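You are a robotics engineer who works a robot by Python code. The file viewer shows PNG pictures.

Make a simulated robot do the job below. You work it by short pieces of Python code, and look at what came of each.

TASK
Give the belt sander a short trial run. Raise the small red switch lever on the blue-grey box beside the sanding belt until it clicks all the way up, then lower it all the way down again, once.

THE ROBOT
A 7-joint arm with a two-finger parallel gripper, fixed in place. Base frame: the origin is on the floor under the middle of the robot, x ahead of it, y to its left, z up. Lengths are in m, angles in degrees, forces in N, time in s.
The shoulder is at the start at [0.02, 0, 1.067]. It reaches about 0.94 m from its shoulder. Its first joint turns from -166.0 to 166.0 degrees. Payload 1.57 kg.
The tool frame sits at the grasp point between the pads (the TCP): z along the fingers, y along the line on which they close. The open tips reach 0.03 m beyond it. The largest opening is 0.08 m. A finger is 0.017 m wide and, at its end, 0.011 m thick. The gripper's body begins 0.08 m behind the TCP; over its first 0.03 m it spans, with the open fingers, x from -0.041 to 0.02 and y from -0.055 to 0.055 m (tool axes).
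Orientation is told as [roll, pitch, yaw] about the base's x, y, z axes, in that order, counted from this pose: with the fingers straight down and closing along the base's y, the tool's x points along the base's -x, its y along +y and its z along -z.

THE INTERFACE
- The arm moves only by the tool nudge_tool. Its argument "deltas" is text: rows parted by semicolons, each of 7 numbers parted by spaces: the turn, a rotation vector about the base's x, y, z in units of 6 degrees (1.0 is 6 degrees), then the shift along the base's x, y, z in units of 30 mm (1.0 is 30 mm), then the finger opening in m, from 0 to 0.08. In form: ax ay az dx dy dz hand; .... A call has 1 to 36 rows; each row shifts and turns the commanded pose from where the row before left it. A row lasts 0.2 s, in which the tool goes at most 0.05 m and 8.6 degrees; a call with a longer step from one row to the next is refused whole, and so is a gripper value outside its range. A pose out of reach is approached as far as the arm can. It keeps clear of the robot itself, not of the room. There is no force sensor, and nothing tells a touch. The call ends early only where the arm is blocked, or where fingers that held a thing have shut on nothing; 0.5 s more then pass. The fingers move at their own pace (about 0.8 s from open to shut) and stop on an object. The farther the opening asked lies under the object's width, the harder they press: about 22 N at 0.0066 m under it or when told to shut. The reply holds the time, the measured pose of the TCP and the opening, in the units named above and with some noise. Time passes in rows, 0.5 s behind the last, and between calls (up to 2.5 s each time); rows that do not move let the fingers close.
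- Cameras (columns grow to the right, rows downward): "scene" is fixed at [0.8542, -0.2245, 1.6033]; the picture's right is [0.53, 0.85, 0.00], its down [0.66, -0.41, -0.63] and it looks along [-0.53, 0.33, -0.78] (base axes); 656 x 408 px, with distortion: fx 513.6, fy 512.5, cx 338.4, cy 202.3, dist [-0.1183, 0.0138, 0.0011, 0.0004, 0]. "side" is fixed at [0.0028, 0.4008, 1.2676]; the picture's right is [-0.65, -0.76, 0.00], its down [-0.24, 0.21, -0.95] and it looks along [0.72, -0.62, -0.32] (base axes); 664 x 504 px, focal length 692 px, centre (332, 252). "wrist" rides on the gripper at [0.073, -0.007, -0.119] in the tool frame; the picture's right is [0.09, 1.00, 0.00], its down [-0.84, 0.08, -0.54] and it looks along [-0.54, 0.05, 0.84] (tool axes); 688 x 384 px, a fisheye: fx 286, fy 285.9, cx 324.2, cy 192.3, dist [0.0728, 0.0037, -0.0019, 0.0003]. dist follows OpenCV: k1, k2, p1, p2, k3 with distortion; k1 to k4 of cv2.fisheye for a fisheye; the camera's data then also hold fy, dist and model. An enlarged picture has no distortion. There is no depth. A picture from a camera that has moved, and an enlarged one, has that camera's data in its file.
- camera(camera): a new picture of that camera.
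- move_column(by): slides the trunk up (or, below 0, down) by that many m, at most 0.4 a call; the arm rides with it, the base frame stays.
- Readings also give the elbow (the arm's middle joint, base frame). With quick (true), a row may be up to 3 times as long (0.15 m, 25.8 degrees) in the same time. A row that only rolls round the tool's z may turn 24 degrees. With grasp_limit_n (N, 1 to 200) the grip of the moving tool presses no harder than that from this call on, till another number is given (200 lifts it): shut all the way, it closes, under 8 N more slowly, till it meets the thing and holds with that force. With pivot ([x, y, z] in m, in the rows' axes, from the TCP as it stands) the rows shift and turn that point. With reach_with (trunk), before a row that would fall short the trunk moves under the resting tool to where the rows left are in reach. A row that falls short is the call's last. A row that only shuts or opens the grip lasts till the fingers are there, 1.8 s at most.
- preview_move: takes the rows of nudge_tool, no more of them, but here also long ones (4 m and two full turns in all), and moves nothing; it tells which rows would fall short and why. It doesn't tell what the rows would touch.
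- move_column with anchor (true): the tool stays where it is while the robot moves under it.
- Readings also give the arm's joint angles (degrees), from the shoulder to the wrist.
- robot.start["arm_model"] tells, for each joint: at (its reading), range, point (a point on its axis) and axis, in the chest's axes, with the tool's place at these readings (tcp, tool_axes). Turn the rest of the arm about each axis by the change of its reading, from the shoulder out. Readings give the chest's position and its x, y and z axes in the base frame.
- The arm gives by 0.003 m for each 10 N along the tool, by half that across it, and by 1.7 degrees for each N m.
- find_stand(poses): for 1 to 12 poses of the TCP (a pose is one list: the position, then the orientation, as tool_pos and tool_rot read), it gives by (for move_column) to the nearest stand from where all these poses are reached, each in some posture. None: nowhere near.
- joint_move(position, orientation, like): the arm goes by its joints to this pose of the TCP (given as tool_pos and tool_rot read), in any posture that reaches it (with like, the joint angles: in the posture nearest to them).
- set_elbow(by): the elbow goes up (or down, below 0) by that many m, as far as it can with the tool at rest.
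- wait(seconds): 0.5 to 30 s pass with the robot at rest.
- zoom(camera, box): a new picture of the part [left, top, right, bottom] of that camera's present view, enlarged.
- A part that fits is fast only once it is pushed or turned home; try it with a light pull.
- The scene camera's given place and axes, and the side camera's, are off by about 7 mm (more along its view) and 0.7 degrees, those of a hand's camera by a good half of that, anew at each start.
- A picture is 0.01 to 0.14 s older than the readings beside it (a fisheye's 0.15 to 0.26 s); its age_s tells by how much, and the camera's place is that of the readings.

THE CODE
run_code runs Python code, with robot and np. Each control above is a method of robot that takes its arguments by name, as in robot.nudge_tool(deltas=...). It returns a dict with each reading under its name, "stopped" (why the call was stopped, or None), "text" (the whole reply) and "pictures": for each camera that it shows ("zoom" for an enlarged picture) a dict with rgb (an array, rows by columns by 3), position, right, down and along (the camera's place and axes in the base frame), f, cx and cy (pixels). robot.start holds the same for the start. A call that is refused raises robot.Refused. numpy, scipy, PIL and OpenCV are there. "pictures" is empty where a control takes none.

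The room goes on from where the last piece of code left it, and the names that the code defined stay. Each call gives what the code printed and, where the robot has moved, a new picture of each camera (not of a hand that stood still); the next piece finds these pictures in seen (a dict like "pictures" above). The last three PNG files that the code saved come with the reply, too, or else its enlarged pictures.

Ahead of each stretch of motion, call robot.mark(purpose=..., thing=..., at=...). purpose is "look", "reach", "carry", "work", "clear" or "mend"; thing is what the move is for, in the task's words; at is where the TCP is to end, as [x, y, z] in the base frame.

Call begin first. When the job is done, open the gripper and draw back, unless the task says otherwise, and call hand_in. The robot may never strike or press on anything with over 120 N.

Request:
begin()

```text
The code runs in /workdir/runs/start0.
time: 0.0
tool_pos: [0.3539, -0.1552, 1.1077]
tool_rot: [0.0, 0.0, 0.0]
grip_width: 0.08
joint angles: [47.9, -1.0, 22.7, 112.3, 0.4, 68.7, -25.3]
elbow: [0.0463, -0.0115, 1.4282]
trunk travel left (down, up): [-0.082, 0.033]
chest position: [-0.001, -0.0014, 1.0678]
chest axes: [[1.0, 0.0, 0.0], [0.0, 1.0, 0.0], [0.0, 0.0, 1.0]]
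at 0 s; pictures: scene, wrist, side
```

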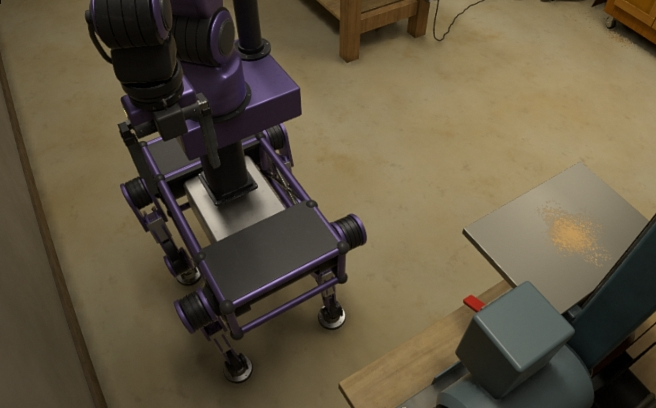

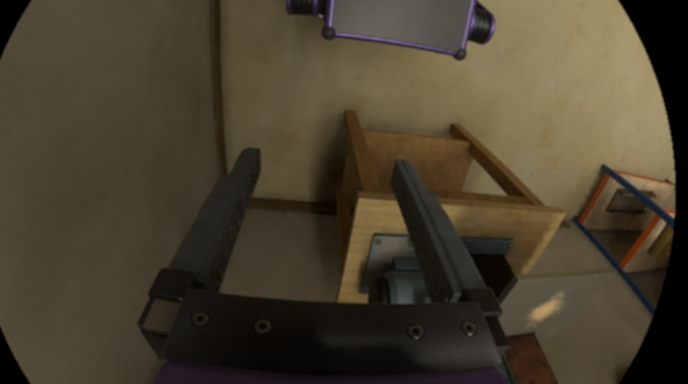

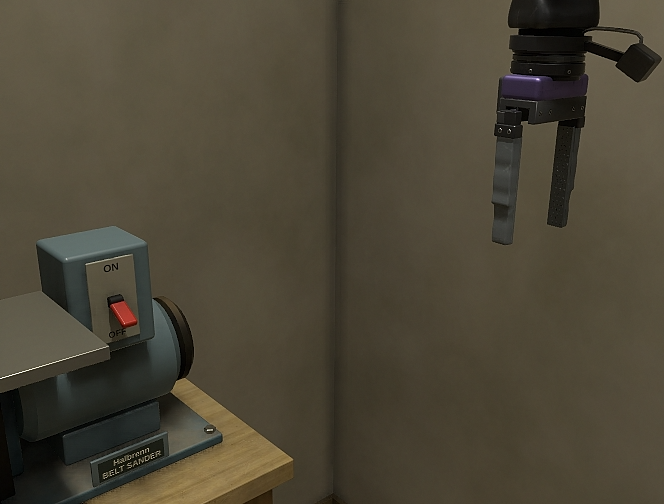

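```python
from PIL import Image
import cv2
print(robot.start.keys())
print(robot.start['arm_model'])
for k,v in robot.start['pictures'].items():
    print(k,{a:b for a,b in v.items() if a!='rgb'})
zs=robot.zoom(camera='side',box=[65,245,185,355])
zc=robot.zoom(camera='scene',box=[440,265,550,365])
zs=zs['pictures']['zoom'];zc=zc['pictures']['zoom']
for z in (zs,zc): print({a:b for a,b in z.items() if a!='rgb'}, z['rgb'].shape)
Image.fromarray(zs['rgb']).save('zs.png');Image.fromarray(zc['rgb']).save('zc.png')
```

```text
dict_keys(['stopped', 'text', 'time', 'tool_pos', 'tool_rot', 'grip_width', 'joint angles', 'elbow', 'trunk travel left (down, up)', 'chest position', 'chest axes', 'pictures', 'arm_model'])
{'at': [47.86, -1.02, 22.7, 112.3, 0.41, 68.65, -25.32], 'range': [[-164.0, 164.0], [-84.0, 118.0], [-147.0, 147.0], [2.0, 147.0], [-164.0, 164.0], [-115.0, 115.0], [-172.0, 172.0]], 'point': [[0.02, 0.0, -0.15], [0.02, 0.0, 0.0], [0.0187, 0.0014, 0.108], [0.0483, -0.0105, 0.3605], [0.1545, -0.0605, 0.3533], [0.3549, -0.1553, 0.2666], [0.3549, -0.1553, 0.1966]], 'axis': [[0.0, 0.0, -1.0], [0.7415, 0.671, 0.0], [-0.012, 0.0133, 0.9998], [0.4253, 0.905, -0.0069], [0.8419, -0.3983, -0.3641], [0.4276, 0.904, -0.0002], [-0.0002, -0.0001, -1.0]], 'slides': [False, False, False, False, False, False, False], 'tcp': [0.3548, -0.1553, 0.0416], 'tool_axes': [[-1.0, -0.0001, 0.0002], [-0.0001, 1.0, -0.0001], [-0.0002, -0.0001, -1.0]]}
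scene {'position': array([ 0.8542, -0.2245,  1.6033]), 'right': array([0.5326, 0.8464, 0.    ]), 'down': array([ 0.6583, -0.4143, -0.6285]), 'along': array([-0.5319,  0.3347, -0.7778]), 'f': 513.6, 'cx': 338.4, 'cy': 202.3, 'fy': 512.5, 'dist': array([-0.1183,  0.0138,  0.0011,  0.0004,  0.    ]), 'model': 'radial', 'age_s': 0.038}
wrist {'position': array([ 0.2818, -0.1615,  1.2295]), 'right': array([-9.340e-02,  9.956e-01,  7.000e-04]), 'down': array([0.8366, 0.0781, 0.5422]), 'along': array([ 0.5399,  0.0512, -0.8402]), 'f': 286.0, 'cx': 324.2, 'cy': 192.3, 'fy': 285.9, 'dist': array([ 0.0728,  0.0037, -0.0019,  0.0003]), 'model': 'fisheye', 'age_s': 0.215}
side {'position': array([0.0028, 0.4008, 1.2676]), 'right': array([-0.6491, -0.7607,  0.    ]), 'down': array([-0.2407,  0.2054, -0.9486]), 'along': array([ 0.7216, -0.6158, -0.3165]), 'f': 692.4, 'cx': 332.0, 'cy': 252.0, 'age_s': 0.018}
{'position': array([0.0028, 0.4008, 1.2676]), 'right': array([-0.6491, -0.7607,  0.    ]), 'down': array([-0.2407,  0.2054, -0.9486]), 'along': array([ 0.7216, -0.6158, -0.3165]), 'f': 3172.3, 'cx': 1280.4, 'cy': 32.1, 'age_s': 0.018} (504, 664, 3)
{'position': array([ 0.8542, -0.2245,  1.6033]), 'right': array([0.5326, 0.8464, 0.    ]), 'down': array([ 0.6583, -0.4143, -0.6285]), 'along': array([-0.5319,  0.3347, -0.7778]), 'f': 2011.7, 'cx': -300.2, 'cy': -247.4, 'age_s': 0.038} (412, 656, 3)
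at 0 s; pictures: zs.png, zc.png
```

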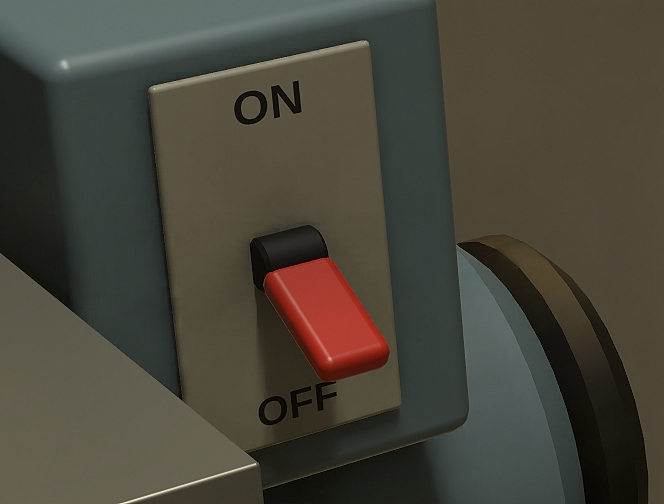

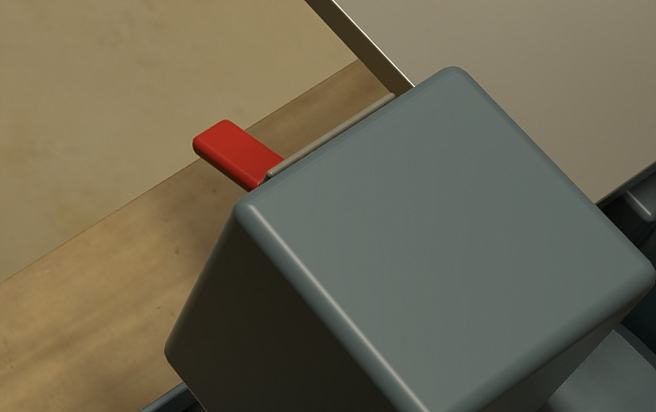

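```python
np.set_printoptions(precision=4,suppress=True)
def ray(c,u,v):
    fx=c['f'];fy=c.get('fy',fx)
    K=np.array([[fx,0,c['cx']],[0,fy,c['cy']],[0,0,1.]])
    p=np.array([[[u,v]]],float)
    if c.get('model')=='fisheye': x,y=cv2.fisheye.undistortPoints(p,K,np.array(c['dist']))[0,0]
    elif 'dist' in c: x,y=cv2.undistortPoints(p,K,np.array(c['dist']))[0,0]
    else: x,y=(u-c['cx'])/fx,(v-c['cy'])/fy
    d=x*np.array(c['right'])+y*np.array(c['down'])+np.array(c['along'])
    return np.array(c['position']),d/np.linalg.norm(d)
def proj(c,P):
    P=np.atleast_2d(P)-c['position']
    Q=np.stack([P@c['right'],P@c['down'],P@c['along']],1)
    fx=c['f'];fy=c.get('fy',fx)
    K=np.array([[fx,0,c['cx']],[0,fy,c['cy']],[0,0,1.]])
    if c.get('model')=='fisheye': return cv2.fisheye.projectPoints(Q[None],np.zeros(3),np.zeros(3),K,np.array(c['dist']))[0][0]
    return cv2.projectPoints(Q,np.zeros(3),np.zeros(3),K,np.array(c.get('dist',np.zeros(5))))[0][:,0]
def tri(*rs):
    A=np.zeros((3,3));b=np.zeros(3)
    for o,d in rs:
        M=np.eye(3)-np.outer(d,d);A+=M;b+=M@o
    p=np.linalg.solve(A,b)
    return p,[np.linalg.norm(np.cross(p-o,d)).round(4) for o,d in rs]
pts={'plateTL':((150,88),(393,94)),'plateTR':((367,41),(268,173)),
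'tipL':((326,364),(226,121)),'tipR':((386,347),(194,141)),
'boxTL':((63,68),(455,69))}
for k,(a,b) in pts.items():
    print(k,*tri(ray(zs,*a),ray(zc,*b)))
z1=robot.zoom(camera='side',box=[0,200,300,504])['pictures']['zoom']
z2=robot.zoom(camera='side',box=[460,0,664,260])['pictures']['zoom']
z3=robot.zoom(camera='scene',box=[90,60,260,220])['pictures']['zoom']
for n,z in (('z1',z1),('z2',z2),('z3',z3)): Image.fromarray(z['rgb']).save(n+'.png')
```

```text
plateTL [0.6996 0.1462 1.0206] [np.float64(0.0041), np.float64(0.0041)]
plateTR [0.6996 0.0922 1.0205] [np.float64(0.0044), np.float64(0.0044)]
tipL [0.6597 0.1268 0.9589] [np.float64(0.0047), np.float64(0.0047)]
tipR [0.6598 0.1117 0.9589] [np.float64(0.0048), np.float64(0.0048)]
boxTL [0.7053 0.1643 1.0282] [np.float64(0.0033), np.float64(0.0033)]
at 0 s; pictures: z1.png, z2.png, z3.png
```

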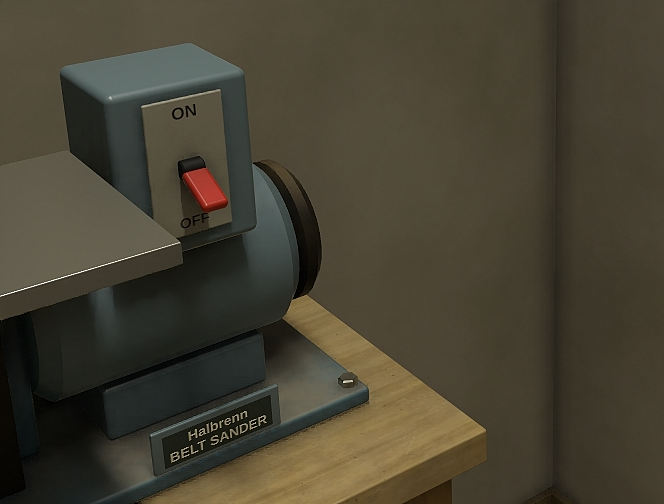

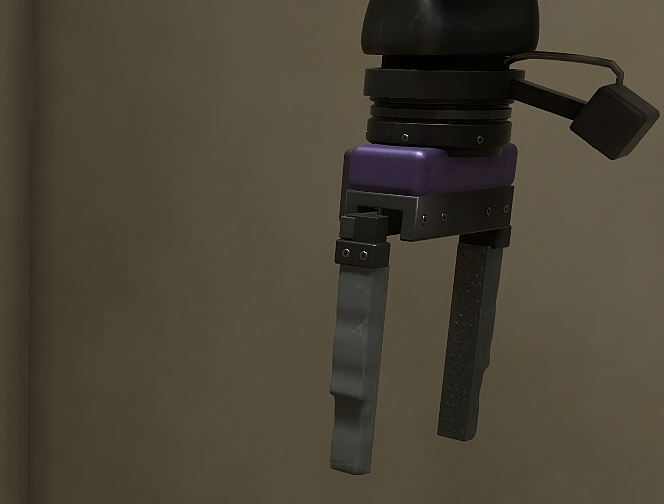

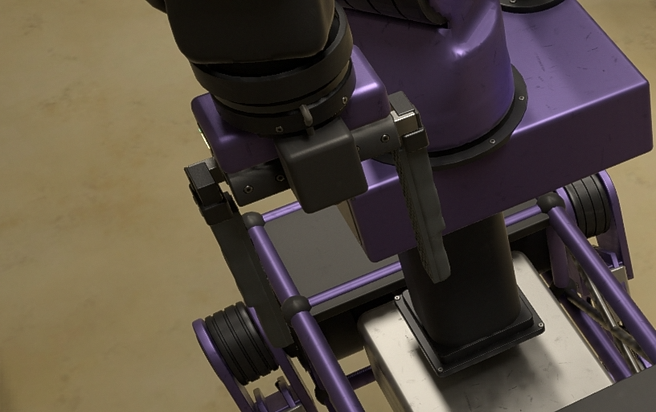

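```python
from scipy.spatial.transform import Rotation as Rot, Slerp
def onplane(c,u,v,ax,val):
    o,d=ray(c,u,v);return o+d*(val-o[ax])/d[ax]
S=robot.start['pictures']
print('plate TL,TR,BR',onplane(zs,150,88,0,.6996),onplane(zs,367,41,0,.6996),onplane(zs,400,406,0,.6996))
print('hub TL,BL',onplane(zs,252,238,0,.6996),onplane(zs,256,287,0,.6996))
print('table corner',tri(ray(zs,258,464),ray(S['scene'],463,230)))
print('fingertip L',tri(ray(z2,350,469),ray(z3,439,277)),'exp',[.3539,-.1552+.0455,1.0777])
print('fingertip R',tri(ray(z2,457,435),ray(z3,283,361)),'exp',[.3539,-.1552-.0455,1.0777])
print(proj(z2,[[.3539,-.1552+.0455,1.0777],[.3539,-.1552-.0455,1.0777]]),proj(z3,[[.3539,-.1552+.0455,1.0777],[.3539,-.1552-.0455,1.0777]]))
R0=np.diag([-1.,1,-1])
def toolR(rpy): return Rot.from_euler('xyz',rpy,degrees=True).as_matrix()@R0
Rg=np.array([[0,-1,0],[0,0,-1],[1,0,0.]]).T
rv=Rot.from_matrix(Rg@R0.T).as_rotvec(degrees=True);print(rv,np.linalg.norm(rv))
def fmt(rows): return '; '.join(' '.join('%.4f'%x for x in r) for r in rows)
def ease(n):
    t=np.linspace(0,1,n+1);return t*t*(3-2*t)
p0=np.array(robot.start['tool_pos']);p1=np.array([.595,.119,.957])
s=ease(24)
c1=np.array([.47,.119,.957])
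P=(1-s)[:,None]**2*p0+2*((1-s)*s)[:,None]*c1+s[:,None]**2*p1
rows=[list(rv*(s[i+1]-s[i])/6)+list((P[i+1]-P[i])/.03)+[0.036] for i in range(24)]
print(robot.preview_move(deltas=fmt(rows))['text'])
```

```text
plate TL,TR,BR [0.6996 0.1502 1.0228] [0.6996 0.0967 1.0226] [0.6996 0.0972 0.9259]
hub TL,BL [0.6996 0.1302 0.9801] [0.6996 0.1306 0.9675]
table corner (array([0.5752, 0.1778, 0.9811]), [np.float64(0.0045), np.float64(0.0045)])
fingertip L (array([ 0.3548, -0.1077,  1.0798]), [np.float64(0.0047), np.float64(0.0047)]) exp [0.3539, -0.1097, 1.0777]
fingertip R (array([ 0.3613, -0.2037,  1.0761]), [np.float64(0.0024), np.float64(0.0024)]) exp [0.3539, -0.2007, 1.0777]
[[363.3697 468.7747]
 [471.1195 433.7085]] [[443.2932 283.9534]
 [286.9163 350.2398]]
[-69.282 -69.282  69.282] 119.99999999999999
every row is in reach
at 0 s; pictures: scene, wrist, side
```

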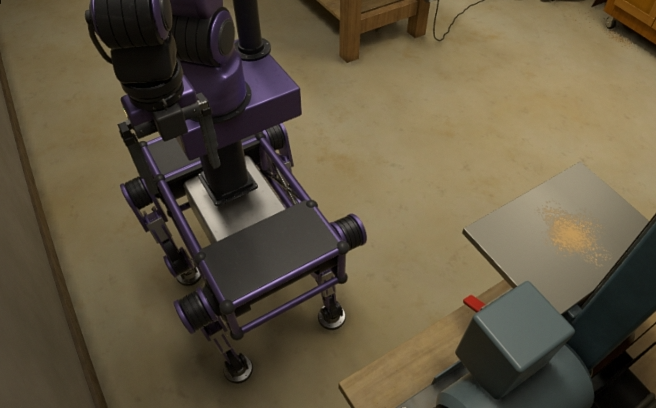

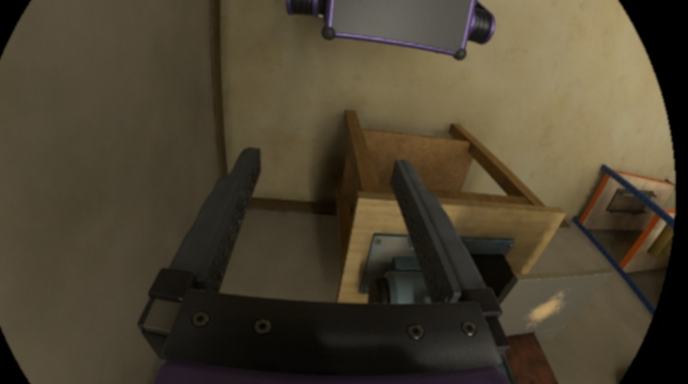

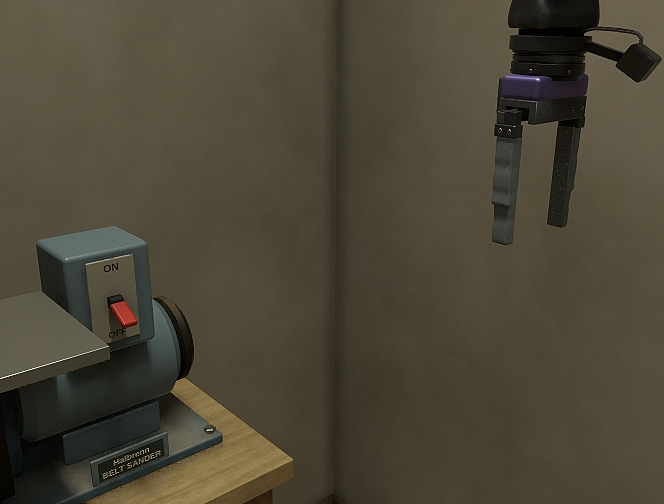

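```python
am=robot.start['arm_model'];q0=np.array(am['at']);chest=np.array(robot.start['chest position'])
def fk(q):
    R=np.eye(3);t=np.zeros(3);ax=[];pt=[]
    for i in range(7):
        a=np.array(am['axis'][i]);a/=np.linalg.norm(a);p=np.array(am['point'][i])
        ax.append(R@a);pt.append(R@p+t+chest)
        Ri=Rot.from_rotvec(a*np.radians(q[i]-q0[i])).as_matrix()
        t=t+R@(p-Ri@p);R=R@Ri
    P=R@np.array(am['tcp'])+t+chest
    J=np.array([np.r_[np.cross(a,P-p),a] for a,p in zip(ax,pt)]).T
    return P,R@np.array(am['tool_axes']).T,J,pt
def follow(Ps,Rs,q):
    out=[q.copy()]
    for P,R in zip(Ps[1:],Rs[1:]):
        for it in range(40):
            p,r,J,_=fk(q);e=np.r_[P-p,Rot.from_matrix(R@r.T).as_rotvec()]
            q=q+np.degrees(0.4*J.T@np.linalg.solve(J@J.T+1e-4*np.eye(6),e))
        out.append(q.copy())
    return np.array(out)
def mkrows(Ps,Rs,g):
    g=np.broadcast_to(g,(len(Ps)-1,))
    return [list(Rot.from_matrix(Rs[i+1]@Rs[i].T).as_rotvec(degrees=True)/6)+list((Ps[i+1]-Ps[i])/.03)+[g[i]] for i in range(len(Ps)-1)]
p1=np.array([.600,.119,.957]);c1=np.array([.50,.119,.957])
s=ease(24)
P=(1-s)[:,None]**2*p0+2*((1-s)*s)[:,None]*c1+s[:,None]**2*p1
RA=[Rot.from_rotvec(rv*x,degrees=True).as_matrix()@R0 for x in s]
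RB=[Rot.from_euler('y',-90*x,degrees=True).as_matrix()@R0@Rot.from_euler('z',-90*x,degrees=True).as_matrix() for x in s]
print(RB[-1].round(2),Rg)
for Rs in (RA,RB):
    Q=follow(P,Rs,q0);print(Q[::3].round(0));print('travel',np.abs(np.diff(Q,axis=0)).sum(0).round(0))
rowsB=mkrows(P,RB,0.036)
print(robot.preview_move(deltas=fmt(rowsB))['text'])
```

```text
[[-0. -0.  1.]
 [-1.  0.  0.]
 [-0. -1. -0.]] [[ 0.  0.  1.]
 [-1.  0.  0.]
 [ 0. -1.  0.]]
[[  48.   -1.   23.  112.    0.   69.  -25.]
 [  46.   -3.   25.  116.   -1.   62.  -23.]
 [  40.   -4.   33.  124.   -8.   47.  -13.]
 [  33.    2.   43.  130.  -44.   33.   22.]
 [  17.   17.   42.  132.  -96.   44.   65.]
 [   7.   31.   38.  132. -125.   64.   76.]
 [   2.   41.   30.  129. -146.   77.   76.]
 [   1.   46.   24.  126. -161.   83.   74.]
 [   0.   48.   21.  125. -166.   85.   73.]]
travel [ 48.  54.  44.  28. 167.  87. 106.]
[[  48.   -1.   23.  112.    0.   69.  -25.]
 [  46.   -2.   24.  116.    3.   62.  -27.]
 [  42.   -4.   28.  124.    7.   46.  -32.]
 [  36.   -1.   34.  132.    5.   20.  -34.]
 [   9.    8.   20.  137. -136.   13.   97.]
 [   5.   23.   23.  137. -152.   44.   98.]
 [  -2.   36.   19.  132. -159.   67.   89.]
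 [  -6.   43.   14.  127. -163.   79.   82.]
 [  -8.   46.   12.  125. -164.   83.   79.]]
travel [ 58.  53.  56.  38. 180. 142. 170.]
every row is in reach
at 0 s; pictures: scene, wrist, side
```

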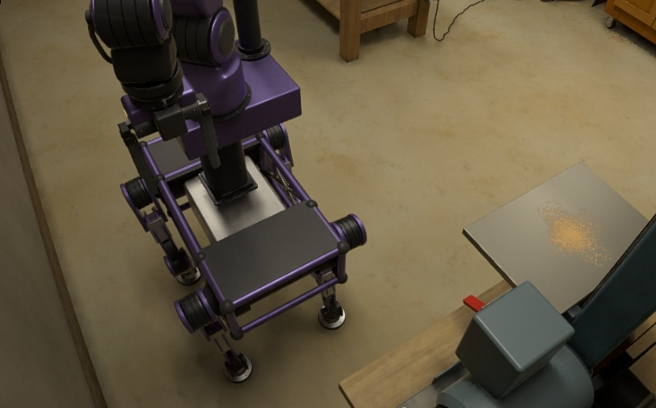

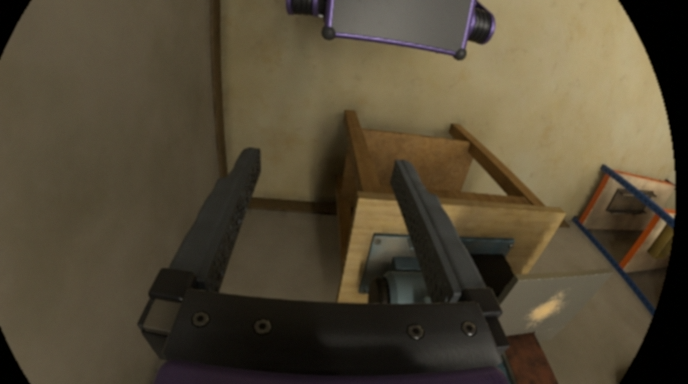

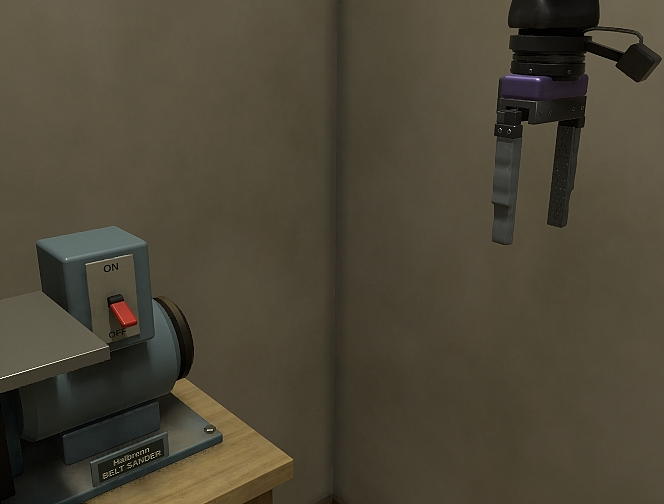

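```python
from scipy.optimize import least_squares
p1=np.array([.590,.119,.957])
def res(q):
    p,r,_,_=fk(q);return np.r_[(p-p1)*1000,Rot.from_matrix(Rg@r.T).as_rotvec()*300,(q-q0)*0.002*np.array([1,1,1,1,1,1,1])]
qg=least_squares(res,[0,45,10,125,10,-80,-100]).x;print(qg.round(1),fk(qg)[0])
for x in np.linspace(0,1,11):
    p,r,_,pt=fk(q0+(qg-q0)*x);print(round(x,1),p.round(3),'tip',(p+.03*r[:,2]).round(3),'cam',(p+r@[.073,-.007,-.119]).round(3),'wrist',pt[5].round(3))
rpy=Rot.from_matrix(Rg@R0.T).as_euler('xyz',degrees=True);print(rpy,toolR(rpy).round(3))
print(robot.find_stand(poses=[list(p1)+list(rpy),[.645,.119,1.01]+list(rpy),[.645,.119,.94]+list(rpy)])['text'])
```

```text
[-14.6  44.9   5.  126.7  18.2 -83.1 -96. ] [0.59  0.119 0.957]
0.0 [ 0.354 -0.157  1.109] tip [ 0.354 -0.157  1.079] cam [ 0.281 -0.164  1.228] wrist [ 0.354 -0.157  1.334]
0.1 [ 0.416 -0.144  1.076] tip [ 0.421 -0.145  1.047] cam [ 0.326 -0.163  1.181] wrist [ 0.377 -0.142  1.298]
0.2 [ 0.473 -0.124  1.047] tip [ 0.483 -0.124  1.019] cam [ 0.371 -0.154  1.138] wrist [ 0.398 -0.122  1.26 ]
0.3 [ 0.523 -0.098  1.023] tip [ 0.537 -0.098  0.997] cam [ 0.412 -0.138  1.098] wrist [ 0.414 -0.097  1.22 ]
0.4 [ 0.563 -0.068  1.002] tip [ 0.581 -0.068  0.979] cam [ 0.448 -0.117  1.064] wrist [ 0.426 -0.067  1.181]
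0.5 [ 0.594 -0.036  0.985] tip [ 0.615 -0.037  0.965] cam [ 0.475 -0.092  1.034] wrist [ 0.431 -0.035  1.141]
0.6 [ 0.614 -0.004  0.972] tip [ 0.639 -0.005  0.954] cam [ 0.494 -0.066  1.01 ] wrist [ 0.43  -0.001  1.101]
0.7 [0.624 0.027 0.962] tip [0.65  0.027 0.948] cam [ 0.503 -0.038  0.991] wrist [0.423 0.032 1.063]
0.8 [0.623 0.058 0.956] tip [0.651 0.058 0.946] cam [ 0.503 -0.01   0.977] wrist [0.409 0.064 1.026]
0.9 [0.612 0.089 0.954] tip [0.641 0.088 0.949] cam [0.492 0.018 0.968] wrist [0.39  0.094 0.99 ]
1.0 [0.59  0.119 0.957] tip [0.62  0.119 0.957] cam [0.471 0.046 0.964] wrist [0.365 0.119 0.957]
[-90.   0.  90.] [[-0. -0.  1.]
 [-1.  0. -0.]
 [ 0. -1. -0.]]
by: 0.0
at 0 s; pictures: scene, wrist, side
```

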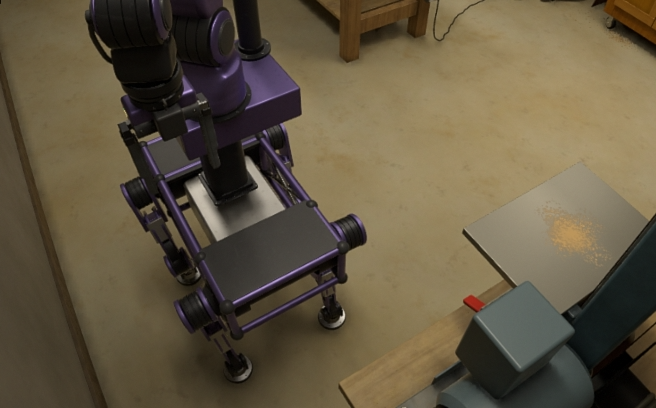

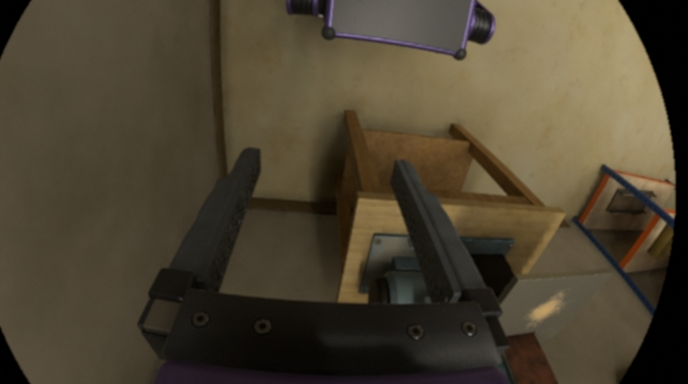

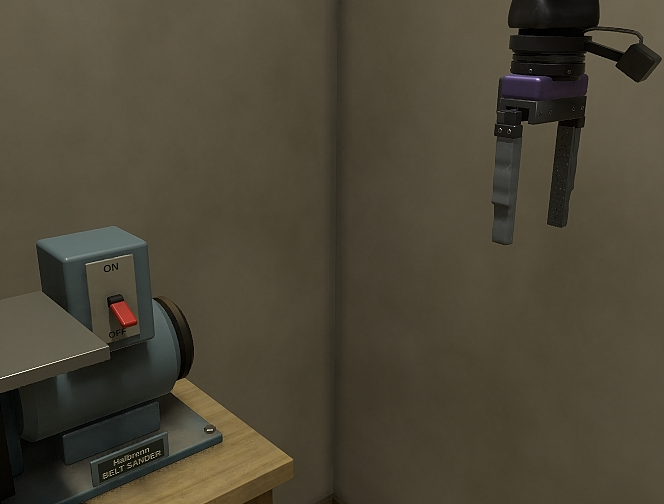

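```python
p1=np.array([.555,.119,.957])
qg=least_squares(res,qg).x;print(qg.round(1))
mx=[]
for x in np.linspace(0,1,41):
    p,r,_,pt=fk(q0+(qg-q0)*x)
    mx+= [p+r@[0,sy*.051,.03] for sy in(-1,1)]
mx=np.array(mx);print('max x',mx[mx[:,0].argmax()],'min z',mx[mx[:,2].argmin()])
assert mx[:,0].max()<.65
robot.mark(purpose='reach',thing='red switch lever',at=[float(v) for v in p1])
r=robot.joint_move(position=[float(v) for v in p1],orientation=[-90,0,90],like=[float(v) for v in qg]);print(r['text'])
```

```text
[-16.   43.7   5.4 132.6  19.9 -87.7 -94.8]
max x [0.6477 0.0002 0.9796] min z [0.6085 0.085  0.8942]
time: 4.1
tool_pos: [0.5539, 0.1194, 0.9576]
tool_rot: [-90.2, -0.1, 89.9]
grip_width: 0.08
joint angles: [-17.9, 43.6, 3.3, 132.8, 20.3, -87.6, -93.3]
elbow: [0.2777, 0.0839, 1.3011]
trunk travel left (down, up): [-0.082, 0.033]
chest position: [-0.001, -0.0014, 1.0679]
chest axes: [[1.0, 0.0, 0.0], [0.0, 1.0, 0.0], [0.0, 0.0, 1.0]]
at 4 s; pictures: scene, wrist, side
```

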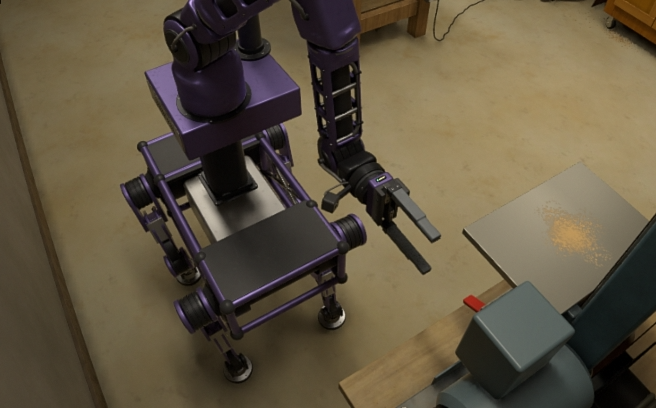

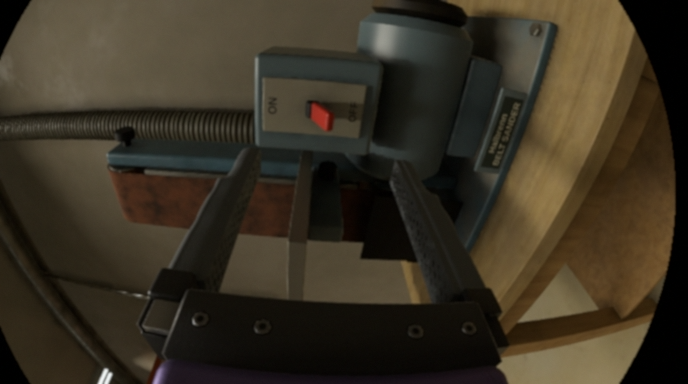

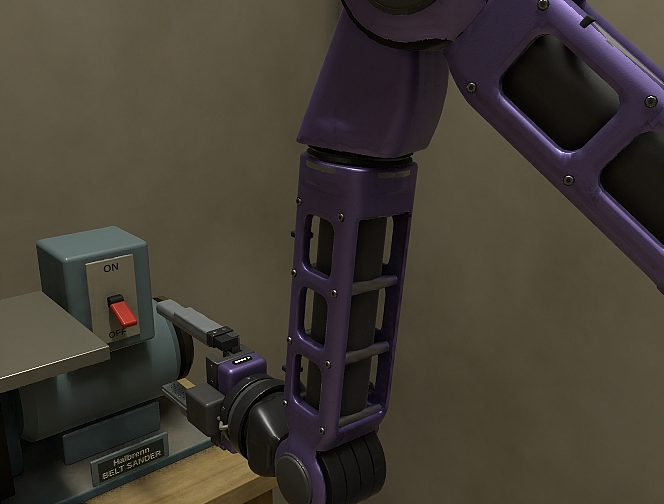

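```python
r1=r
w1=robot.zoom(camera='wrist',box=[245,65,385,150])['pictures']['zoom']
s1=robot.zoom(camera='side',box=[75,280,235,410])['pictures']['zoom']
c1=robot.zoom(camera='scene',box=[390,215,520,320])['pictures']['zoom']
for n,z in (('w1',w1),('s1',s1),('c1',c1)):
    im=Image.fromarray(z['rgb']);im.resize((im.width*2,im.height*2),Image.LANCZOS).save(n+'.png');print({a:b for a,b in z.items() if a!='rgb'}, z['rgb'].shape)
```

```text
{'position': array([0.4364, 0.0471, 0.9633]), 'right': array([ 0.0028, -0.0925, -0.9957]), 'down': array([-0.5404,  0.8376, -0.0793]), 'along': array([ 0.8414,  0.5383, -0.0477]), 'f': 1309.5, 'cx': 390.7, 'cy': 755.4, 'age_s': 0.23} (688, 688, 3)
{'position': array([0.0028, 0.4008, 1.2676]), 'right': array([-0.6491, -0.7607,  0.    ]), 'down': array([-0.2407,  0.2054, -0.9486]), 'along': array([ 0.7216, -0.6158, -0.3165]), 'f': 2684.2, 'cx': 1018.2, 'cy': -108.6, 'age_s': 0.032} (504, 664, 3)
{'position': array([ 0.8542, -0.2245,  1.6033]), 'right': array([0.5326, 0.8464, 0.    ]), 'down': array([ 0.6583, -0.4143, -0.6285]), 'along': array([-0.5319,  0.3347, -0.7778]), 'f': 1964.7, 'cx': -125.4, 'cy': -48.9, 'age_s': 0.019} (412, 656, 3)
at 4 s; pictures: w1.png, s1.png, c1.png
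```

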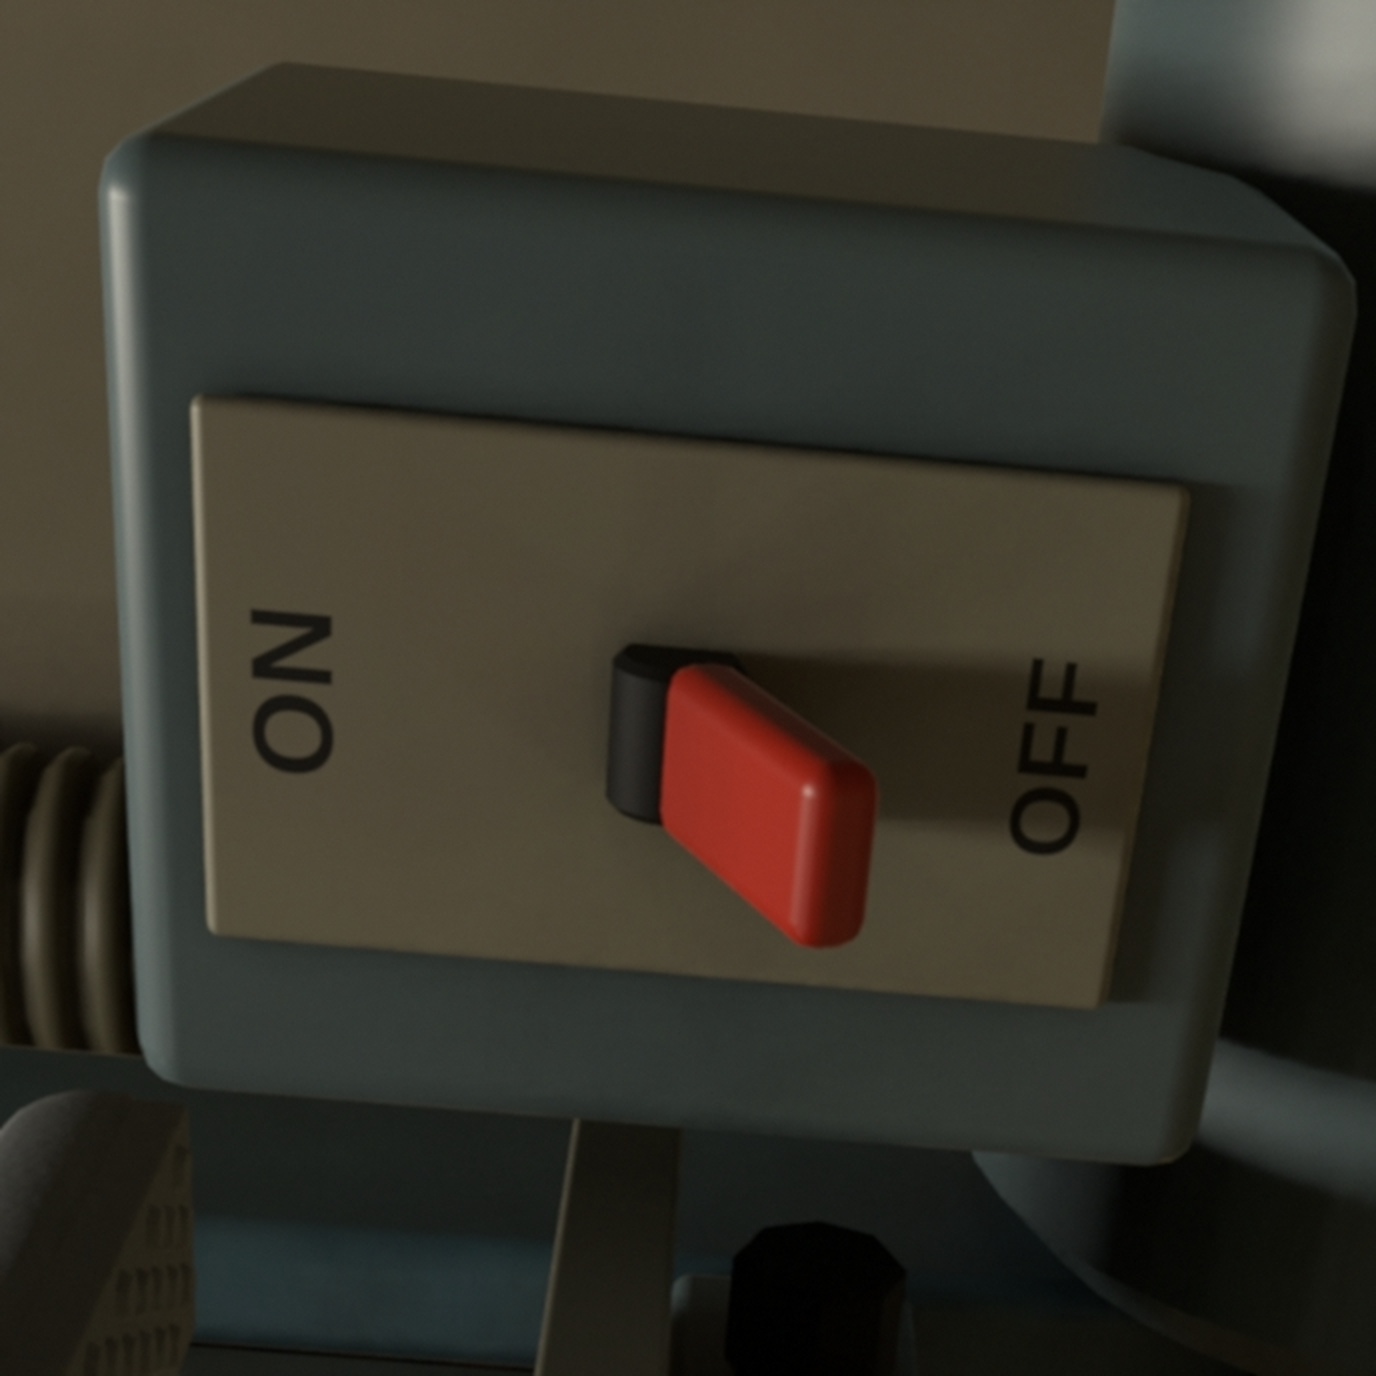

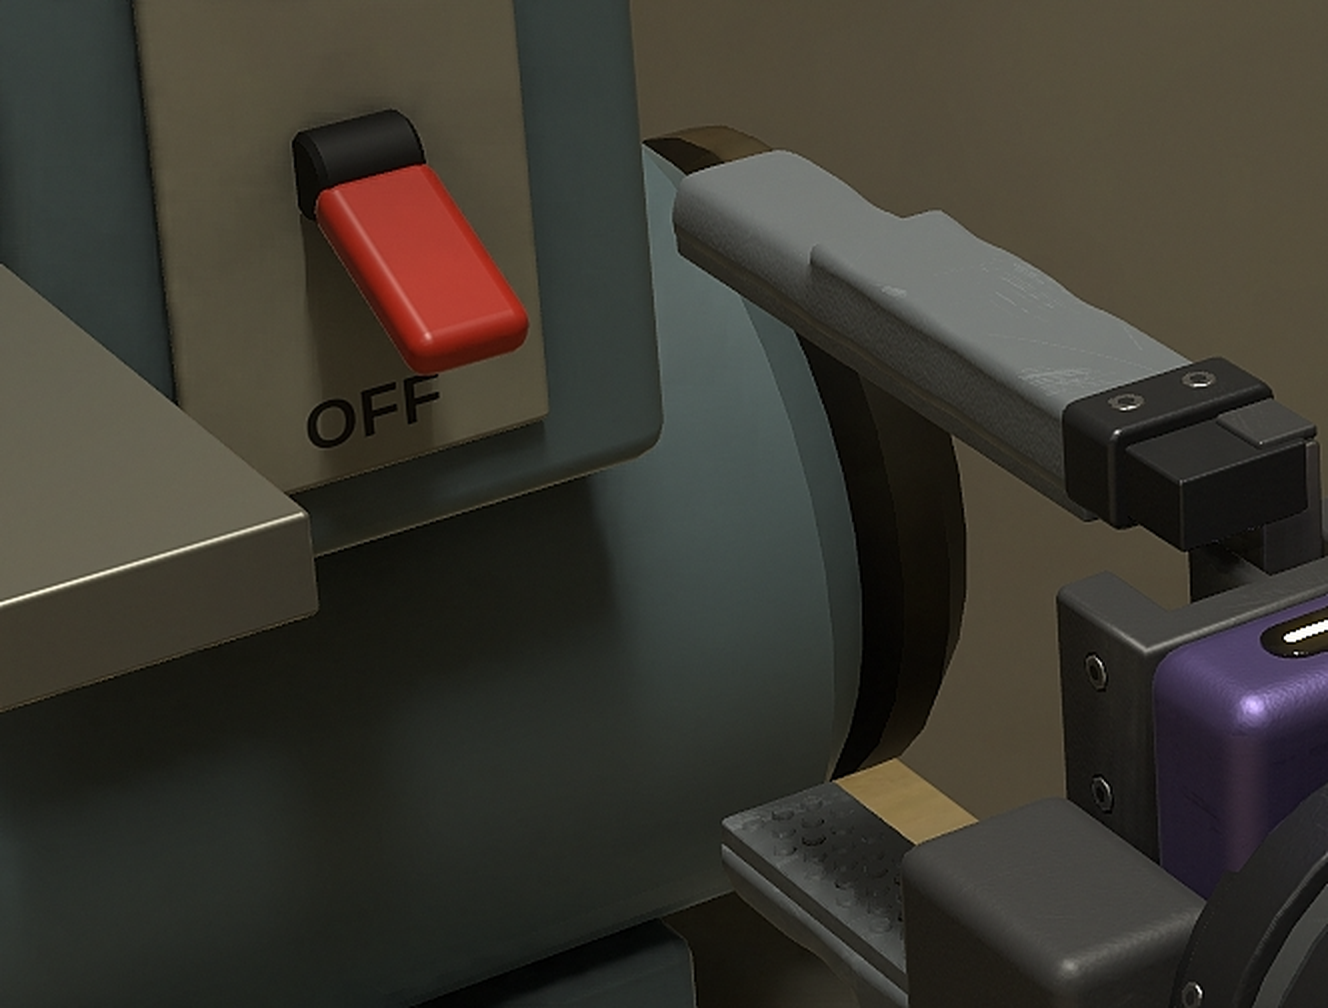

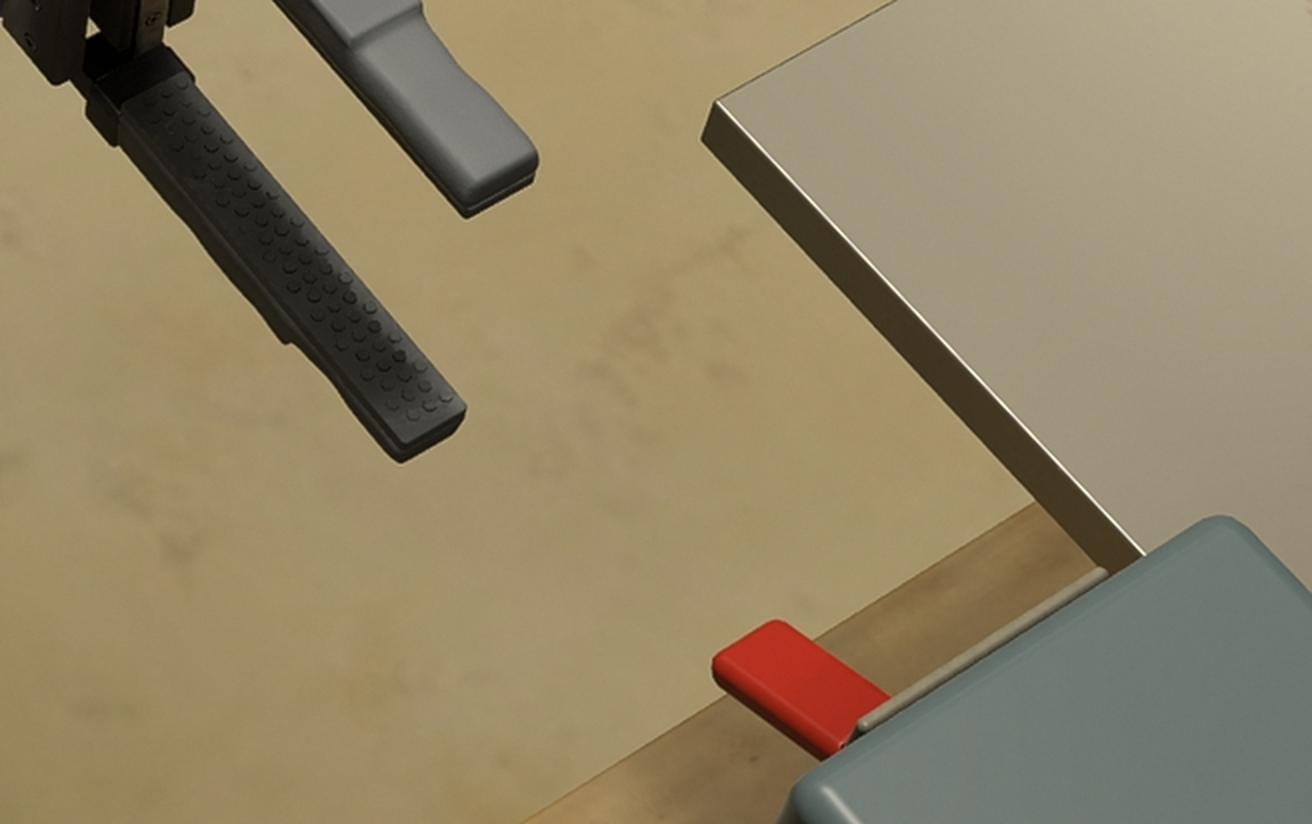

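```python
w1b=robot.zoom(camera='wrist',box=[230,70,425,200])['pictures']['zoom']
def sv(z,n,k=2):
    im=Image.fromarray(z['rgb']);im.resize((im.width*k,im.height*k),Image.LANCZOS).save(n+'.png')
g=(255*(w1b['rgb']/255.)**0.6).astype(np.uint8);sv({'rgb':g},'w1b')
Rt=toolR(r1['tool_rot']);pt=np.array(r1['tool_pos'])
for sx in(1,-1):
    for sy in(-1,1):
        Pq=pt+Rt@[sx*.0085,sy*.04,.03];print(sx,sy,Pq,proj(w1b,Pq)*2,proj(s1,Pq)*2,proj(c1,Pq)*2)
```

```text
1 -1 [0.5837 0.1108 0.9977] [[191.1296 749.8349]] [[806.9458 227.7856]] [[504.3402 246.3329]]
1 1 [0.584  0.1109 0.9177] [[1124.7305  831.6816]] [[848.8978 786.3936]] [[446.2301 470.2036]]
-1 -1 [0.5838 0.1278 0.9977] [[199.2609 928.4304]] [[684.494  262.2828]] [[575.7598 205.9158]]
-1 1 [0.5841 0.1279 0.9177] [[1082.2541 1001.5209]] [[731.5351 828.    ]] [[512.4813 431.3536]]
at 4 s; pictures: w1b.png
```

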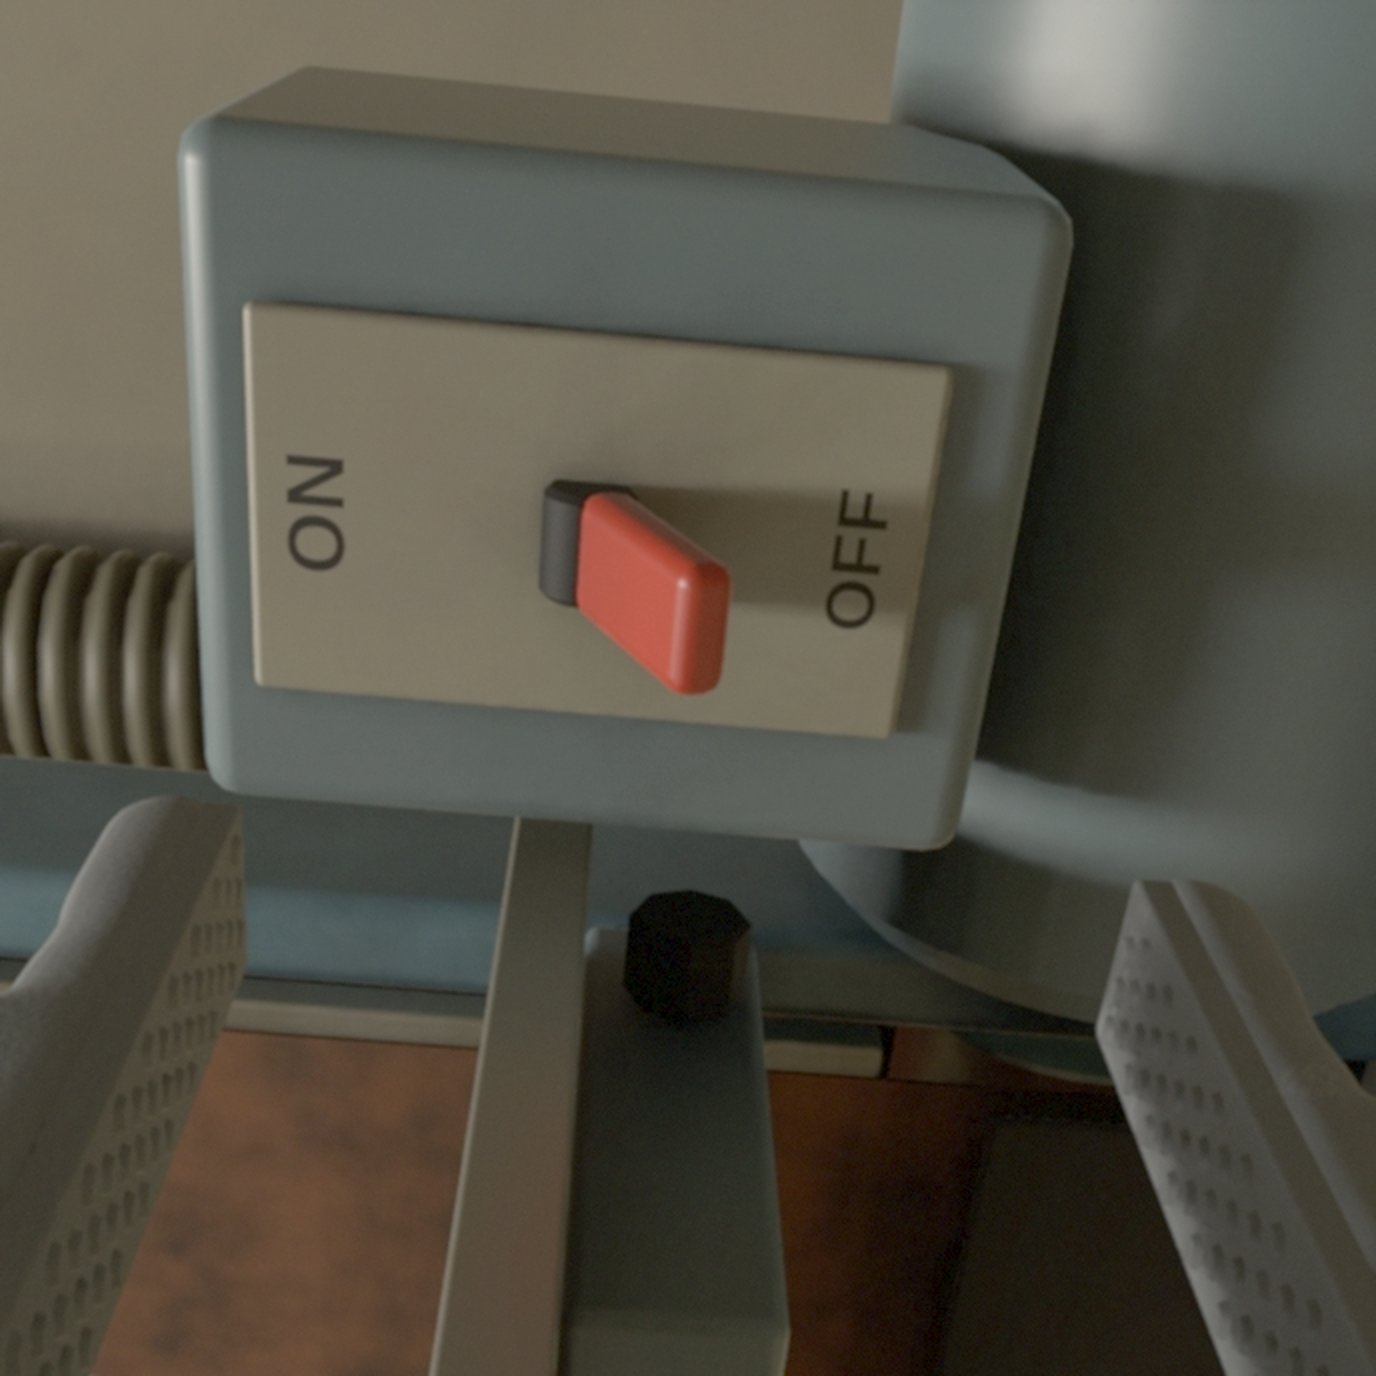

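```python
def adj(c,d):
    c=dict(c);B=np.array([c['right'],c['down'],c['along']]).T
    c['position']=np.array(c['position'])+B@d[:3]
    B=B@Rot.from_rotvec(d[3:]).as_matrix();c['right'],c['down'],c['along']=B.T;return c
names=['px','py','pz','yaw','hw','hh','fw','fz','fg','L','ang','lw','tx','ty','tz']
x0=np.r_[np.zeros(18),[.70,.119,.973,0,.027,.048,.008,.03,0,.044,-.42,.007,.575,.178,.981]]
def model(x):
    m=dict(zip(names,x[18:]));C=np.array([m['px'],m['py'],m['pz']]);Rz=Rot.from_euler('z',m['yaw']).as_matrix()
    D={}
    for n,sy,sz in(('TL',1,1),('TR',-1,1),('BL',1,-1),('BR',-1,-1)):D[n]=C+Rz@[0,sy*m['hw'],sz*m['hh']]
    for n,sx,sy in(('uR',1,-1),('uL',-1,-1),('dR',1,1),('dL',-1,1)):D[n]=pt+Rt@[sx*m['fw'],sy*(.04+m['fg']),m['fz']]
    for n,sy in(('tipL',1),('tipR',-1)):D[n]=C+Rz@[-m['L']*np.cos(m['ang']),sy*m['lw'],m['L']*np.sin(m['ang'])]
    D['tab']=np.array([m['tx'],m['ty'],m['tz']])
    D['f0L']=p0+[0,.0455,-.029];D['f0R']=p0+[0,-.0455,-.029]
    return m,D
obs=[(0,zs,'TL',150,88,1.5),(0,zs,'TR',368,41,1.5),(0,zs,'BR',400,406,1.5),(0,zs,'tipL',326,364,2),(0,zs,'tipR',386,347,2),(0,zs,'tab',258,464,1.5),
(0,s1,'dL',361,411.5,1.5),(0,s1,'dR',417,391,1.5),(0,s1,'uL',339,125.5,1.5),(0,z2,'f0L',350,469,3),(0,z2,'f0R',457,435,3),
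(1,zc,'TL',393,94,1.5),(1,zc,'TR',267,172,1.5),(1,zc,'tipL',226,121,2),(1,zc,'tipR',195,139,2),(1,c1,'tab',359,50,1.5),
(1,c1,'dR',201,223,1.5),(1,c1,'dL',233.5,202.5,1.5),(1,c1,'uR',233.5,109,1.5),(1,c1,'uL',267,89,1.5),(1,z3,'f0L',439,277,4),
(2,w1b,'TR',123,152.5,1.5),(2,w1b,'TL',129,343,1.5),(2,w1b,'BR',476,185,1.5),(2,w1b,'BL',445.5,369,1.5),(2,w1b,'tipR',342,290,3),(2,w1b,'tipL',337,343,3),
(2,w1b,'uR',120,404,2),(2,w1b,'uL',122.5,482,4),(2,w1b,'dR',567.5,441,2),(2,w1b,'dL',548,516,3)]
sig=np.r_[[.005,.005,.009],np.radians([.6]*3),[.005,.005,.009],np.radians([.6]*3),[.003,.003,.005],np.radians([.4]*3)]
def resid(x):
    m,D=model(x);o=[]
    for k,c,n,u,v,sg in obs:o+=list((proj(adj(c,x[6*k:6*k+6]),D[n])[0]-[u,v])/sg)
    return np.r_[o,x[:18]/sig,(m['fz']-.03)/.001,m['fg']/.0005]
sol=least_squares(resid,x0,x_scale=np.r_[sig,[.001]*15]);X=sol.x
sd=np.sqrt(np.diag(np.linalg.inv(sol.jac.T@sol.jac)))
print(sol.cost,(X[:18]/sig).round(1));print(sol.fun.round(1))
for n,v,e in zip(names,X[18:],sd[18:]):print(n,round(v,4),round(e,4))
print(model(X)[1])
```

```text
11.413842026456434 [-0.6  0.2 -1.1  0.2  0.9 -0.2  0.2  0.  -0.7 -0.6  0.5 -0.9 -0.8 -0.8
 -1.8  0.3 -0.2  0.6]
[-0.2  0.1  0.   0.1  0.5 -0.   0.5 -0.4 -0.3 -0.1 -0.5 -0.1  0.1 -0.4
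 -0.1  0.1  0.1  0.6  0.5 -0.1 -0.  -0.1  0.3 -0.3  0.2  0.1  0.1 -0.3
 -0.1  0.2 -0.9  0.2  1.1 -1.   0.5  0.6 -0.7  0.1 -0.2  0.8 -0.5 -1.3
 -0.   0.  -0.  -0.6 -0.1  0.4  0.1 -0.   0.4 -0.3  0.3  0.5 -0.4 -0.2
 -0.1  0.5  0.1 -0.4  0.1  0.3 -0.6  0.2 -1.1  0.2  0.9 -0.2  0.2  0.
 -0.7 -0.6  0.5 -0.9 -0.8 -0.8 -1.8  0.3 -0.2  0.6 -0.6  1.2]
px 0.7058 0.0013
py 0.1194 0.0005
pz 0.9708 0.0005
yaw -0.0081 0.0068
hw 0.0275 0.0002
hh 0.0494 0.0002
fw 0.0082 0.0002
fz 0.0294 0.0009
fg 0.0006 0.0002
L 0.0422 0.0005
ang -0.3247 0.0105
lw 0.0074 0.0003
tx 0.579 0.0012
ty 0.1806 0.0005
tz 0.9803 0.0005
{'TL': array([0.706 , 0.1469, 1.0202]), 'TR': array([0.7056, 0.0919, 1.0202]), 'BL': array([0.706 , 0.1469, 0.9214]), 'BR': array([0.7056, 0.0919, 0.9214]), 'uR': array([0.5832, 0.1111, 0.9983]), 'uL': array([0.5832, 0.1275, 0.9983]), 'dR': array([0.5834, 0.1112, 0.9171]), 'dL': array([0.5835, 0.1276, 0.9171]), 'tipL': array([0.6659, 0.1271, 0.9573]), 'tipR': array([0.6657, 0.1123, 0.9573]), 'tab': array([0.579 , 0.1806, 0.9803]), 'f0L': array([ 0.3539, -0.1097,  1.0787]), 'f0R': array([ 0.3539, -0.2007,  1.0787])}
at 4 s; pictures: none, as the robot has not moved
```

```python
def line(d,n,g):
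    s=ease(n);return fmt([[0,0,0]+list(np.array(d)*(s[i+1]-s[i])/.03)+[g] for i in range(n)])
p2=np.array([.6465,.1196,.958])
robot.mark(purpose='reach',thing='red switch lever',at=[float(v) for v in p2])
r2=robot.nudge_tool(deltas=line(p2-pt,9,.030));print(r2['text'])
w2=robot.zoom(camera='wrist',box=[250,85,390,195])['pictures']['zoom']
s2=robot.zoom(camera='side',box=[65,245,185,355])['pictures']['zoom']
c2=robot.zoom(camera='scene',box=[420,255,530,335])['pictures']['zoom']
sv({'rgb':(255*(w2['rgb']/255.)**0.7).astype(np.uint8)},'w2');sv(s2,'s2');sv(c2,'c2')
```

```text
time: 6.4
tool_pos: [0.6477, 0.1193, 0.9578]
tool_rot: [-90.1, 0.0, 89.9]
grip_width: 0.0299
joint angles: [-15.1, 47.4, 1.7, 116.8, 16.9, -75.2, -95.7]
elbow: [0.2984, 0.0748, 1.284]
joints allow a turn about the tool's z of: [360.0, -190.0]
trunk travel left (down, up): [-0.082, 0.033]
chest position: [-0.001, -0.0016, 1.0674]
chest axes: [[1.0, 0.0, -0.0001], [0.0, 1.0, 0.0002], [0.0001, -0.0002, 1.0]]
at 6 s; pictures: scene, wrist, side, w2.png, s2.png, c2.png
```

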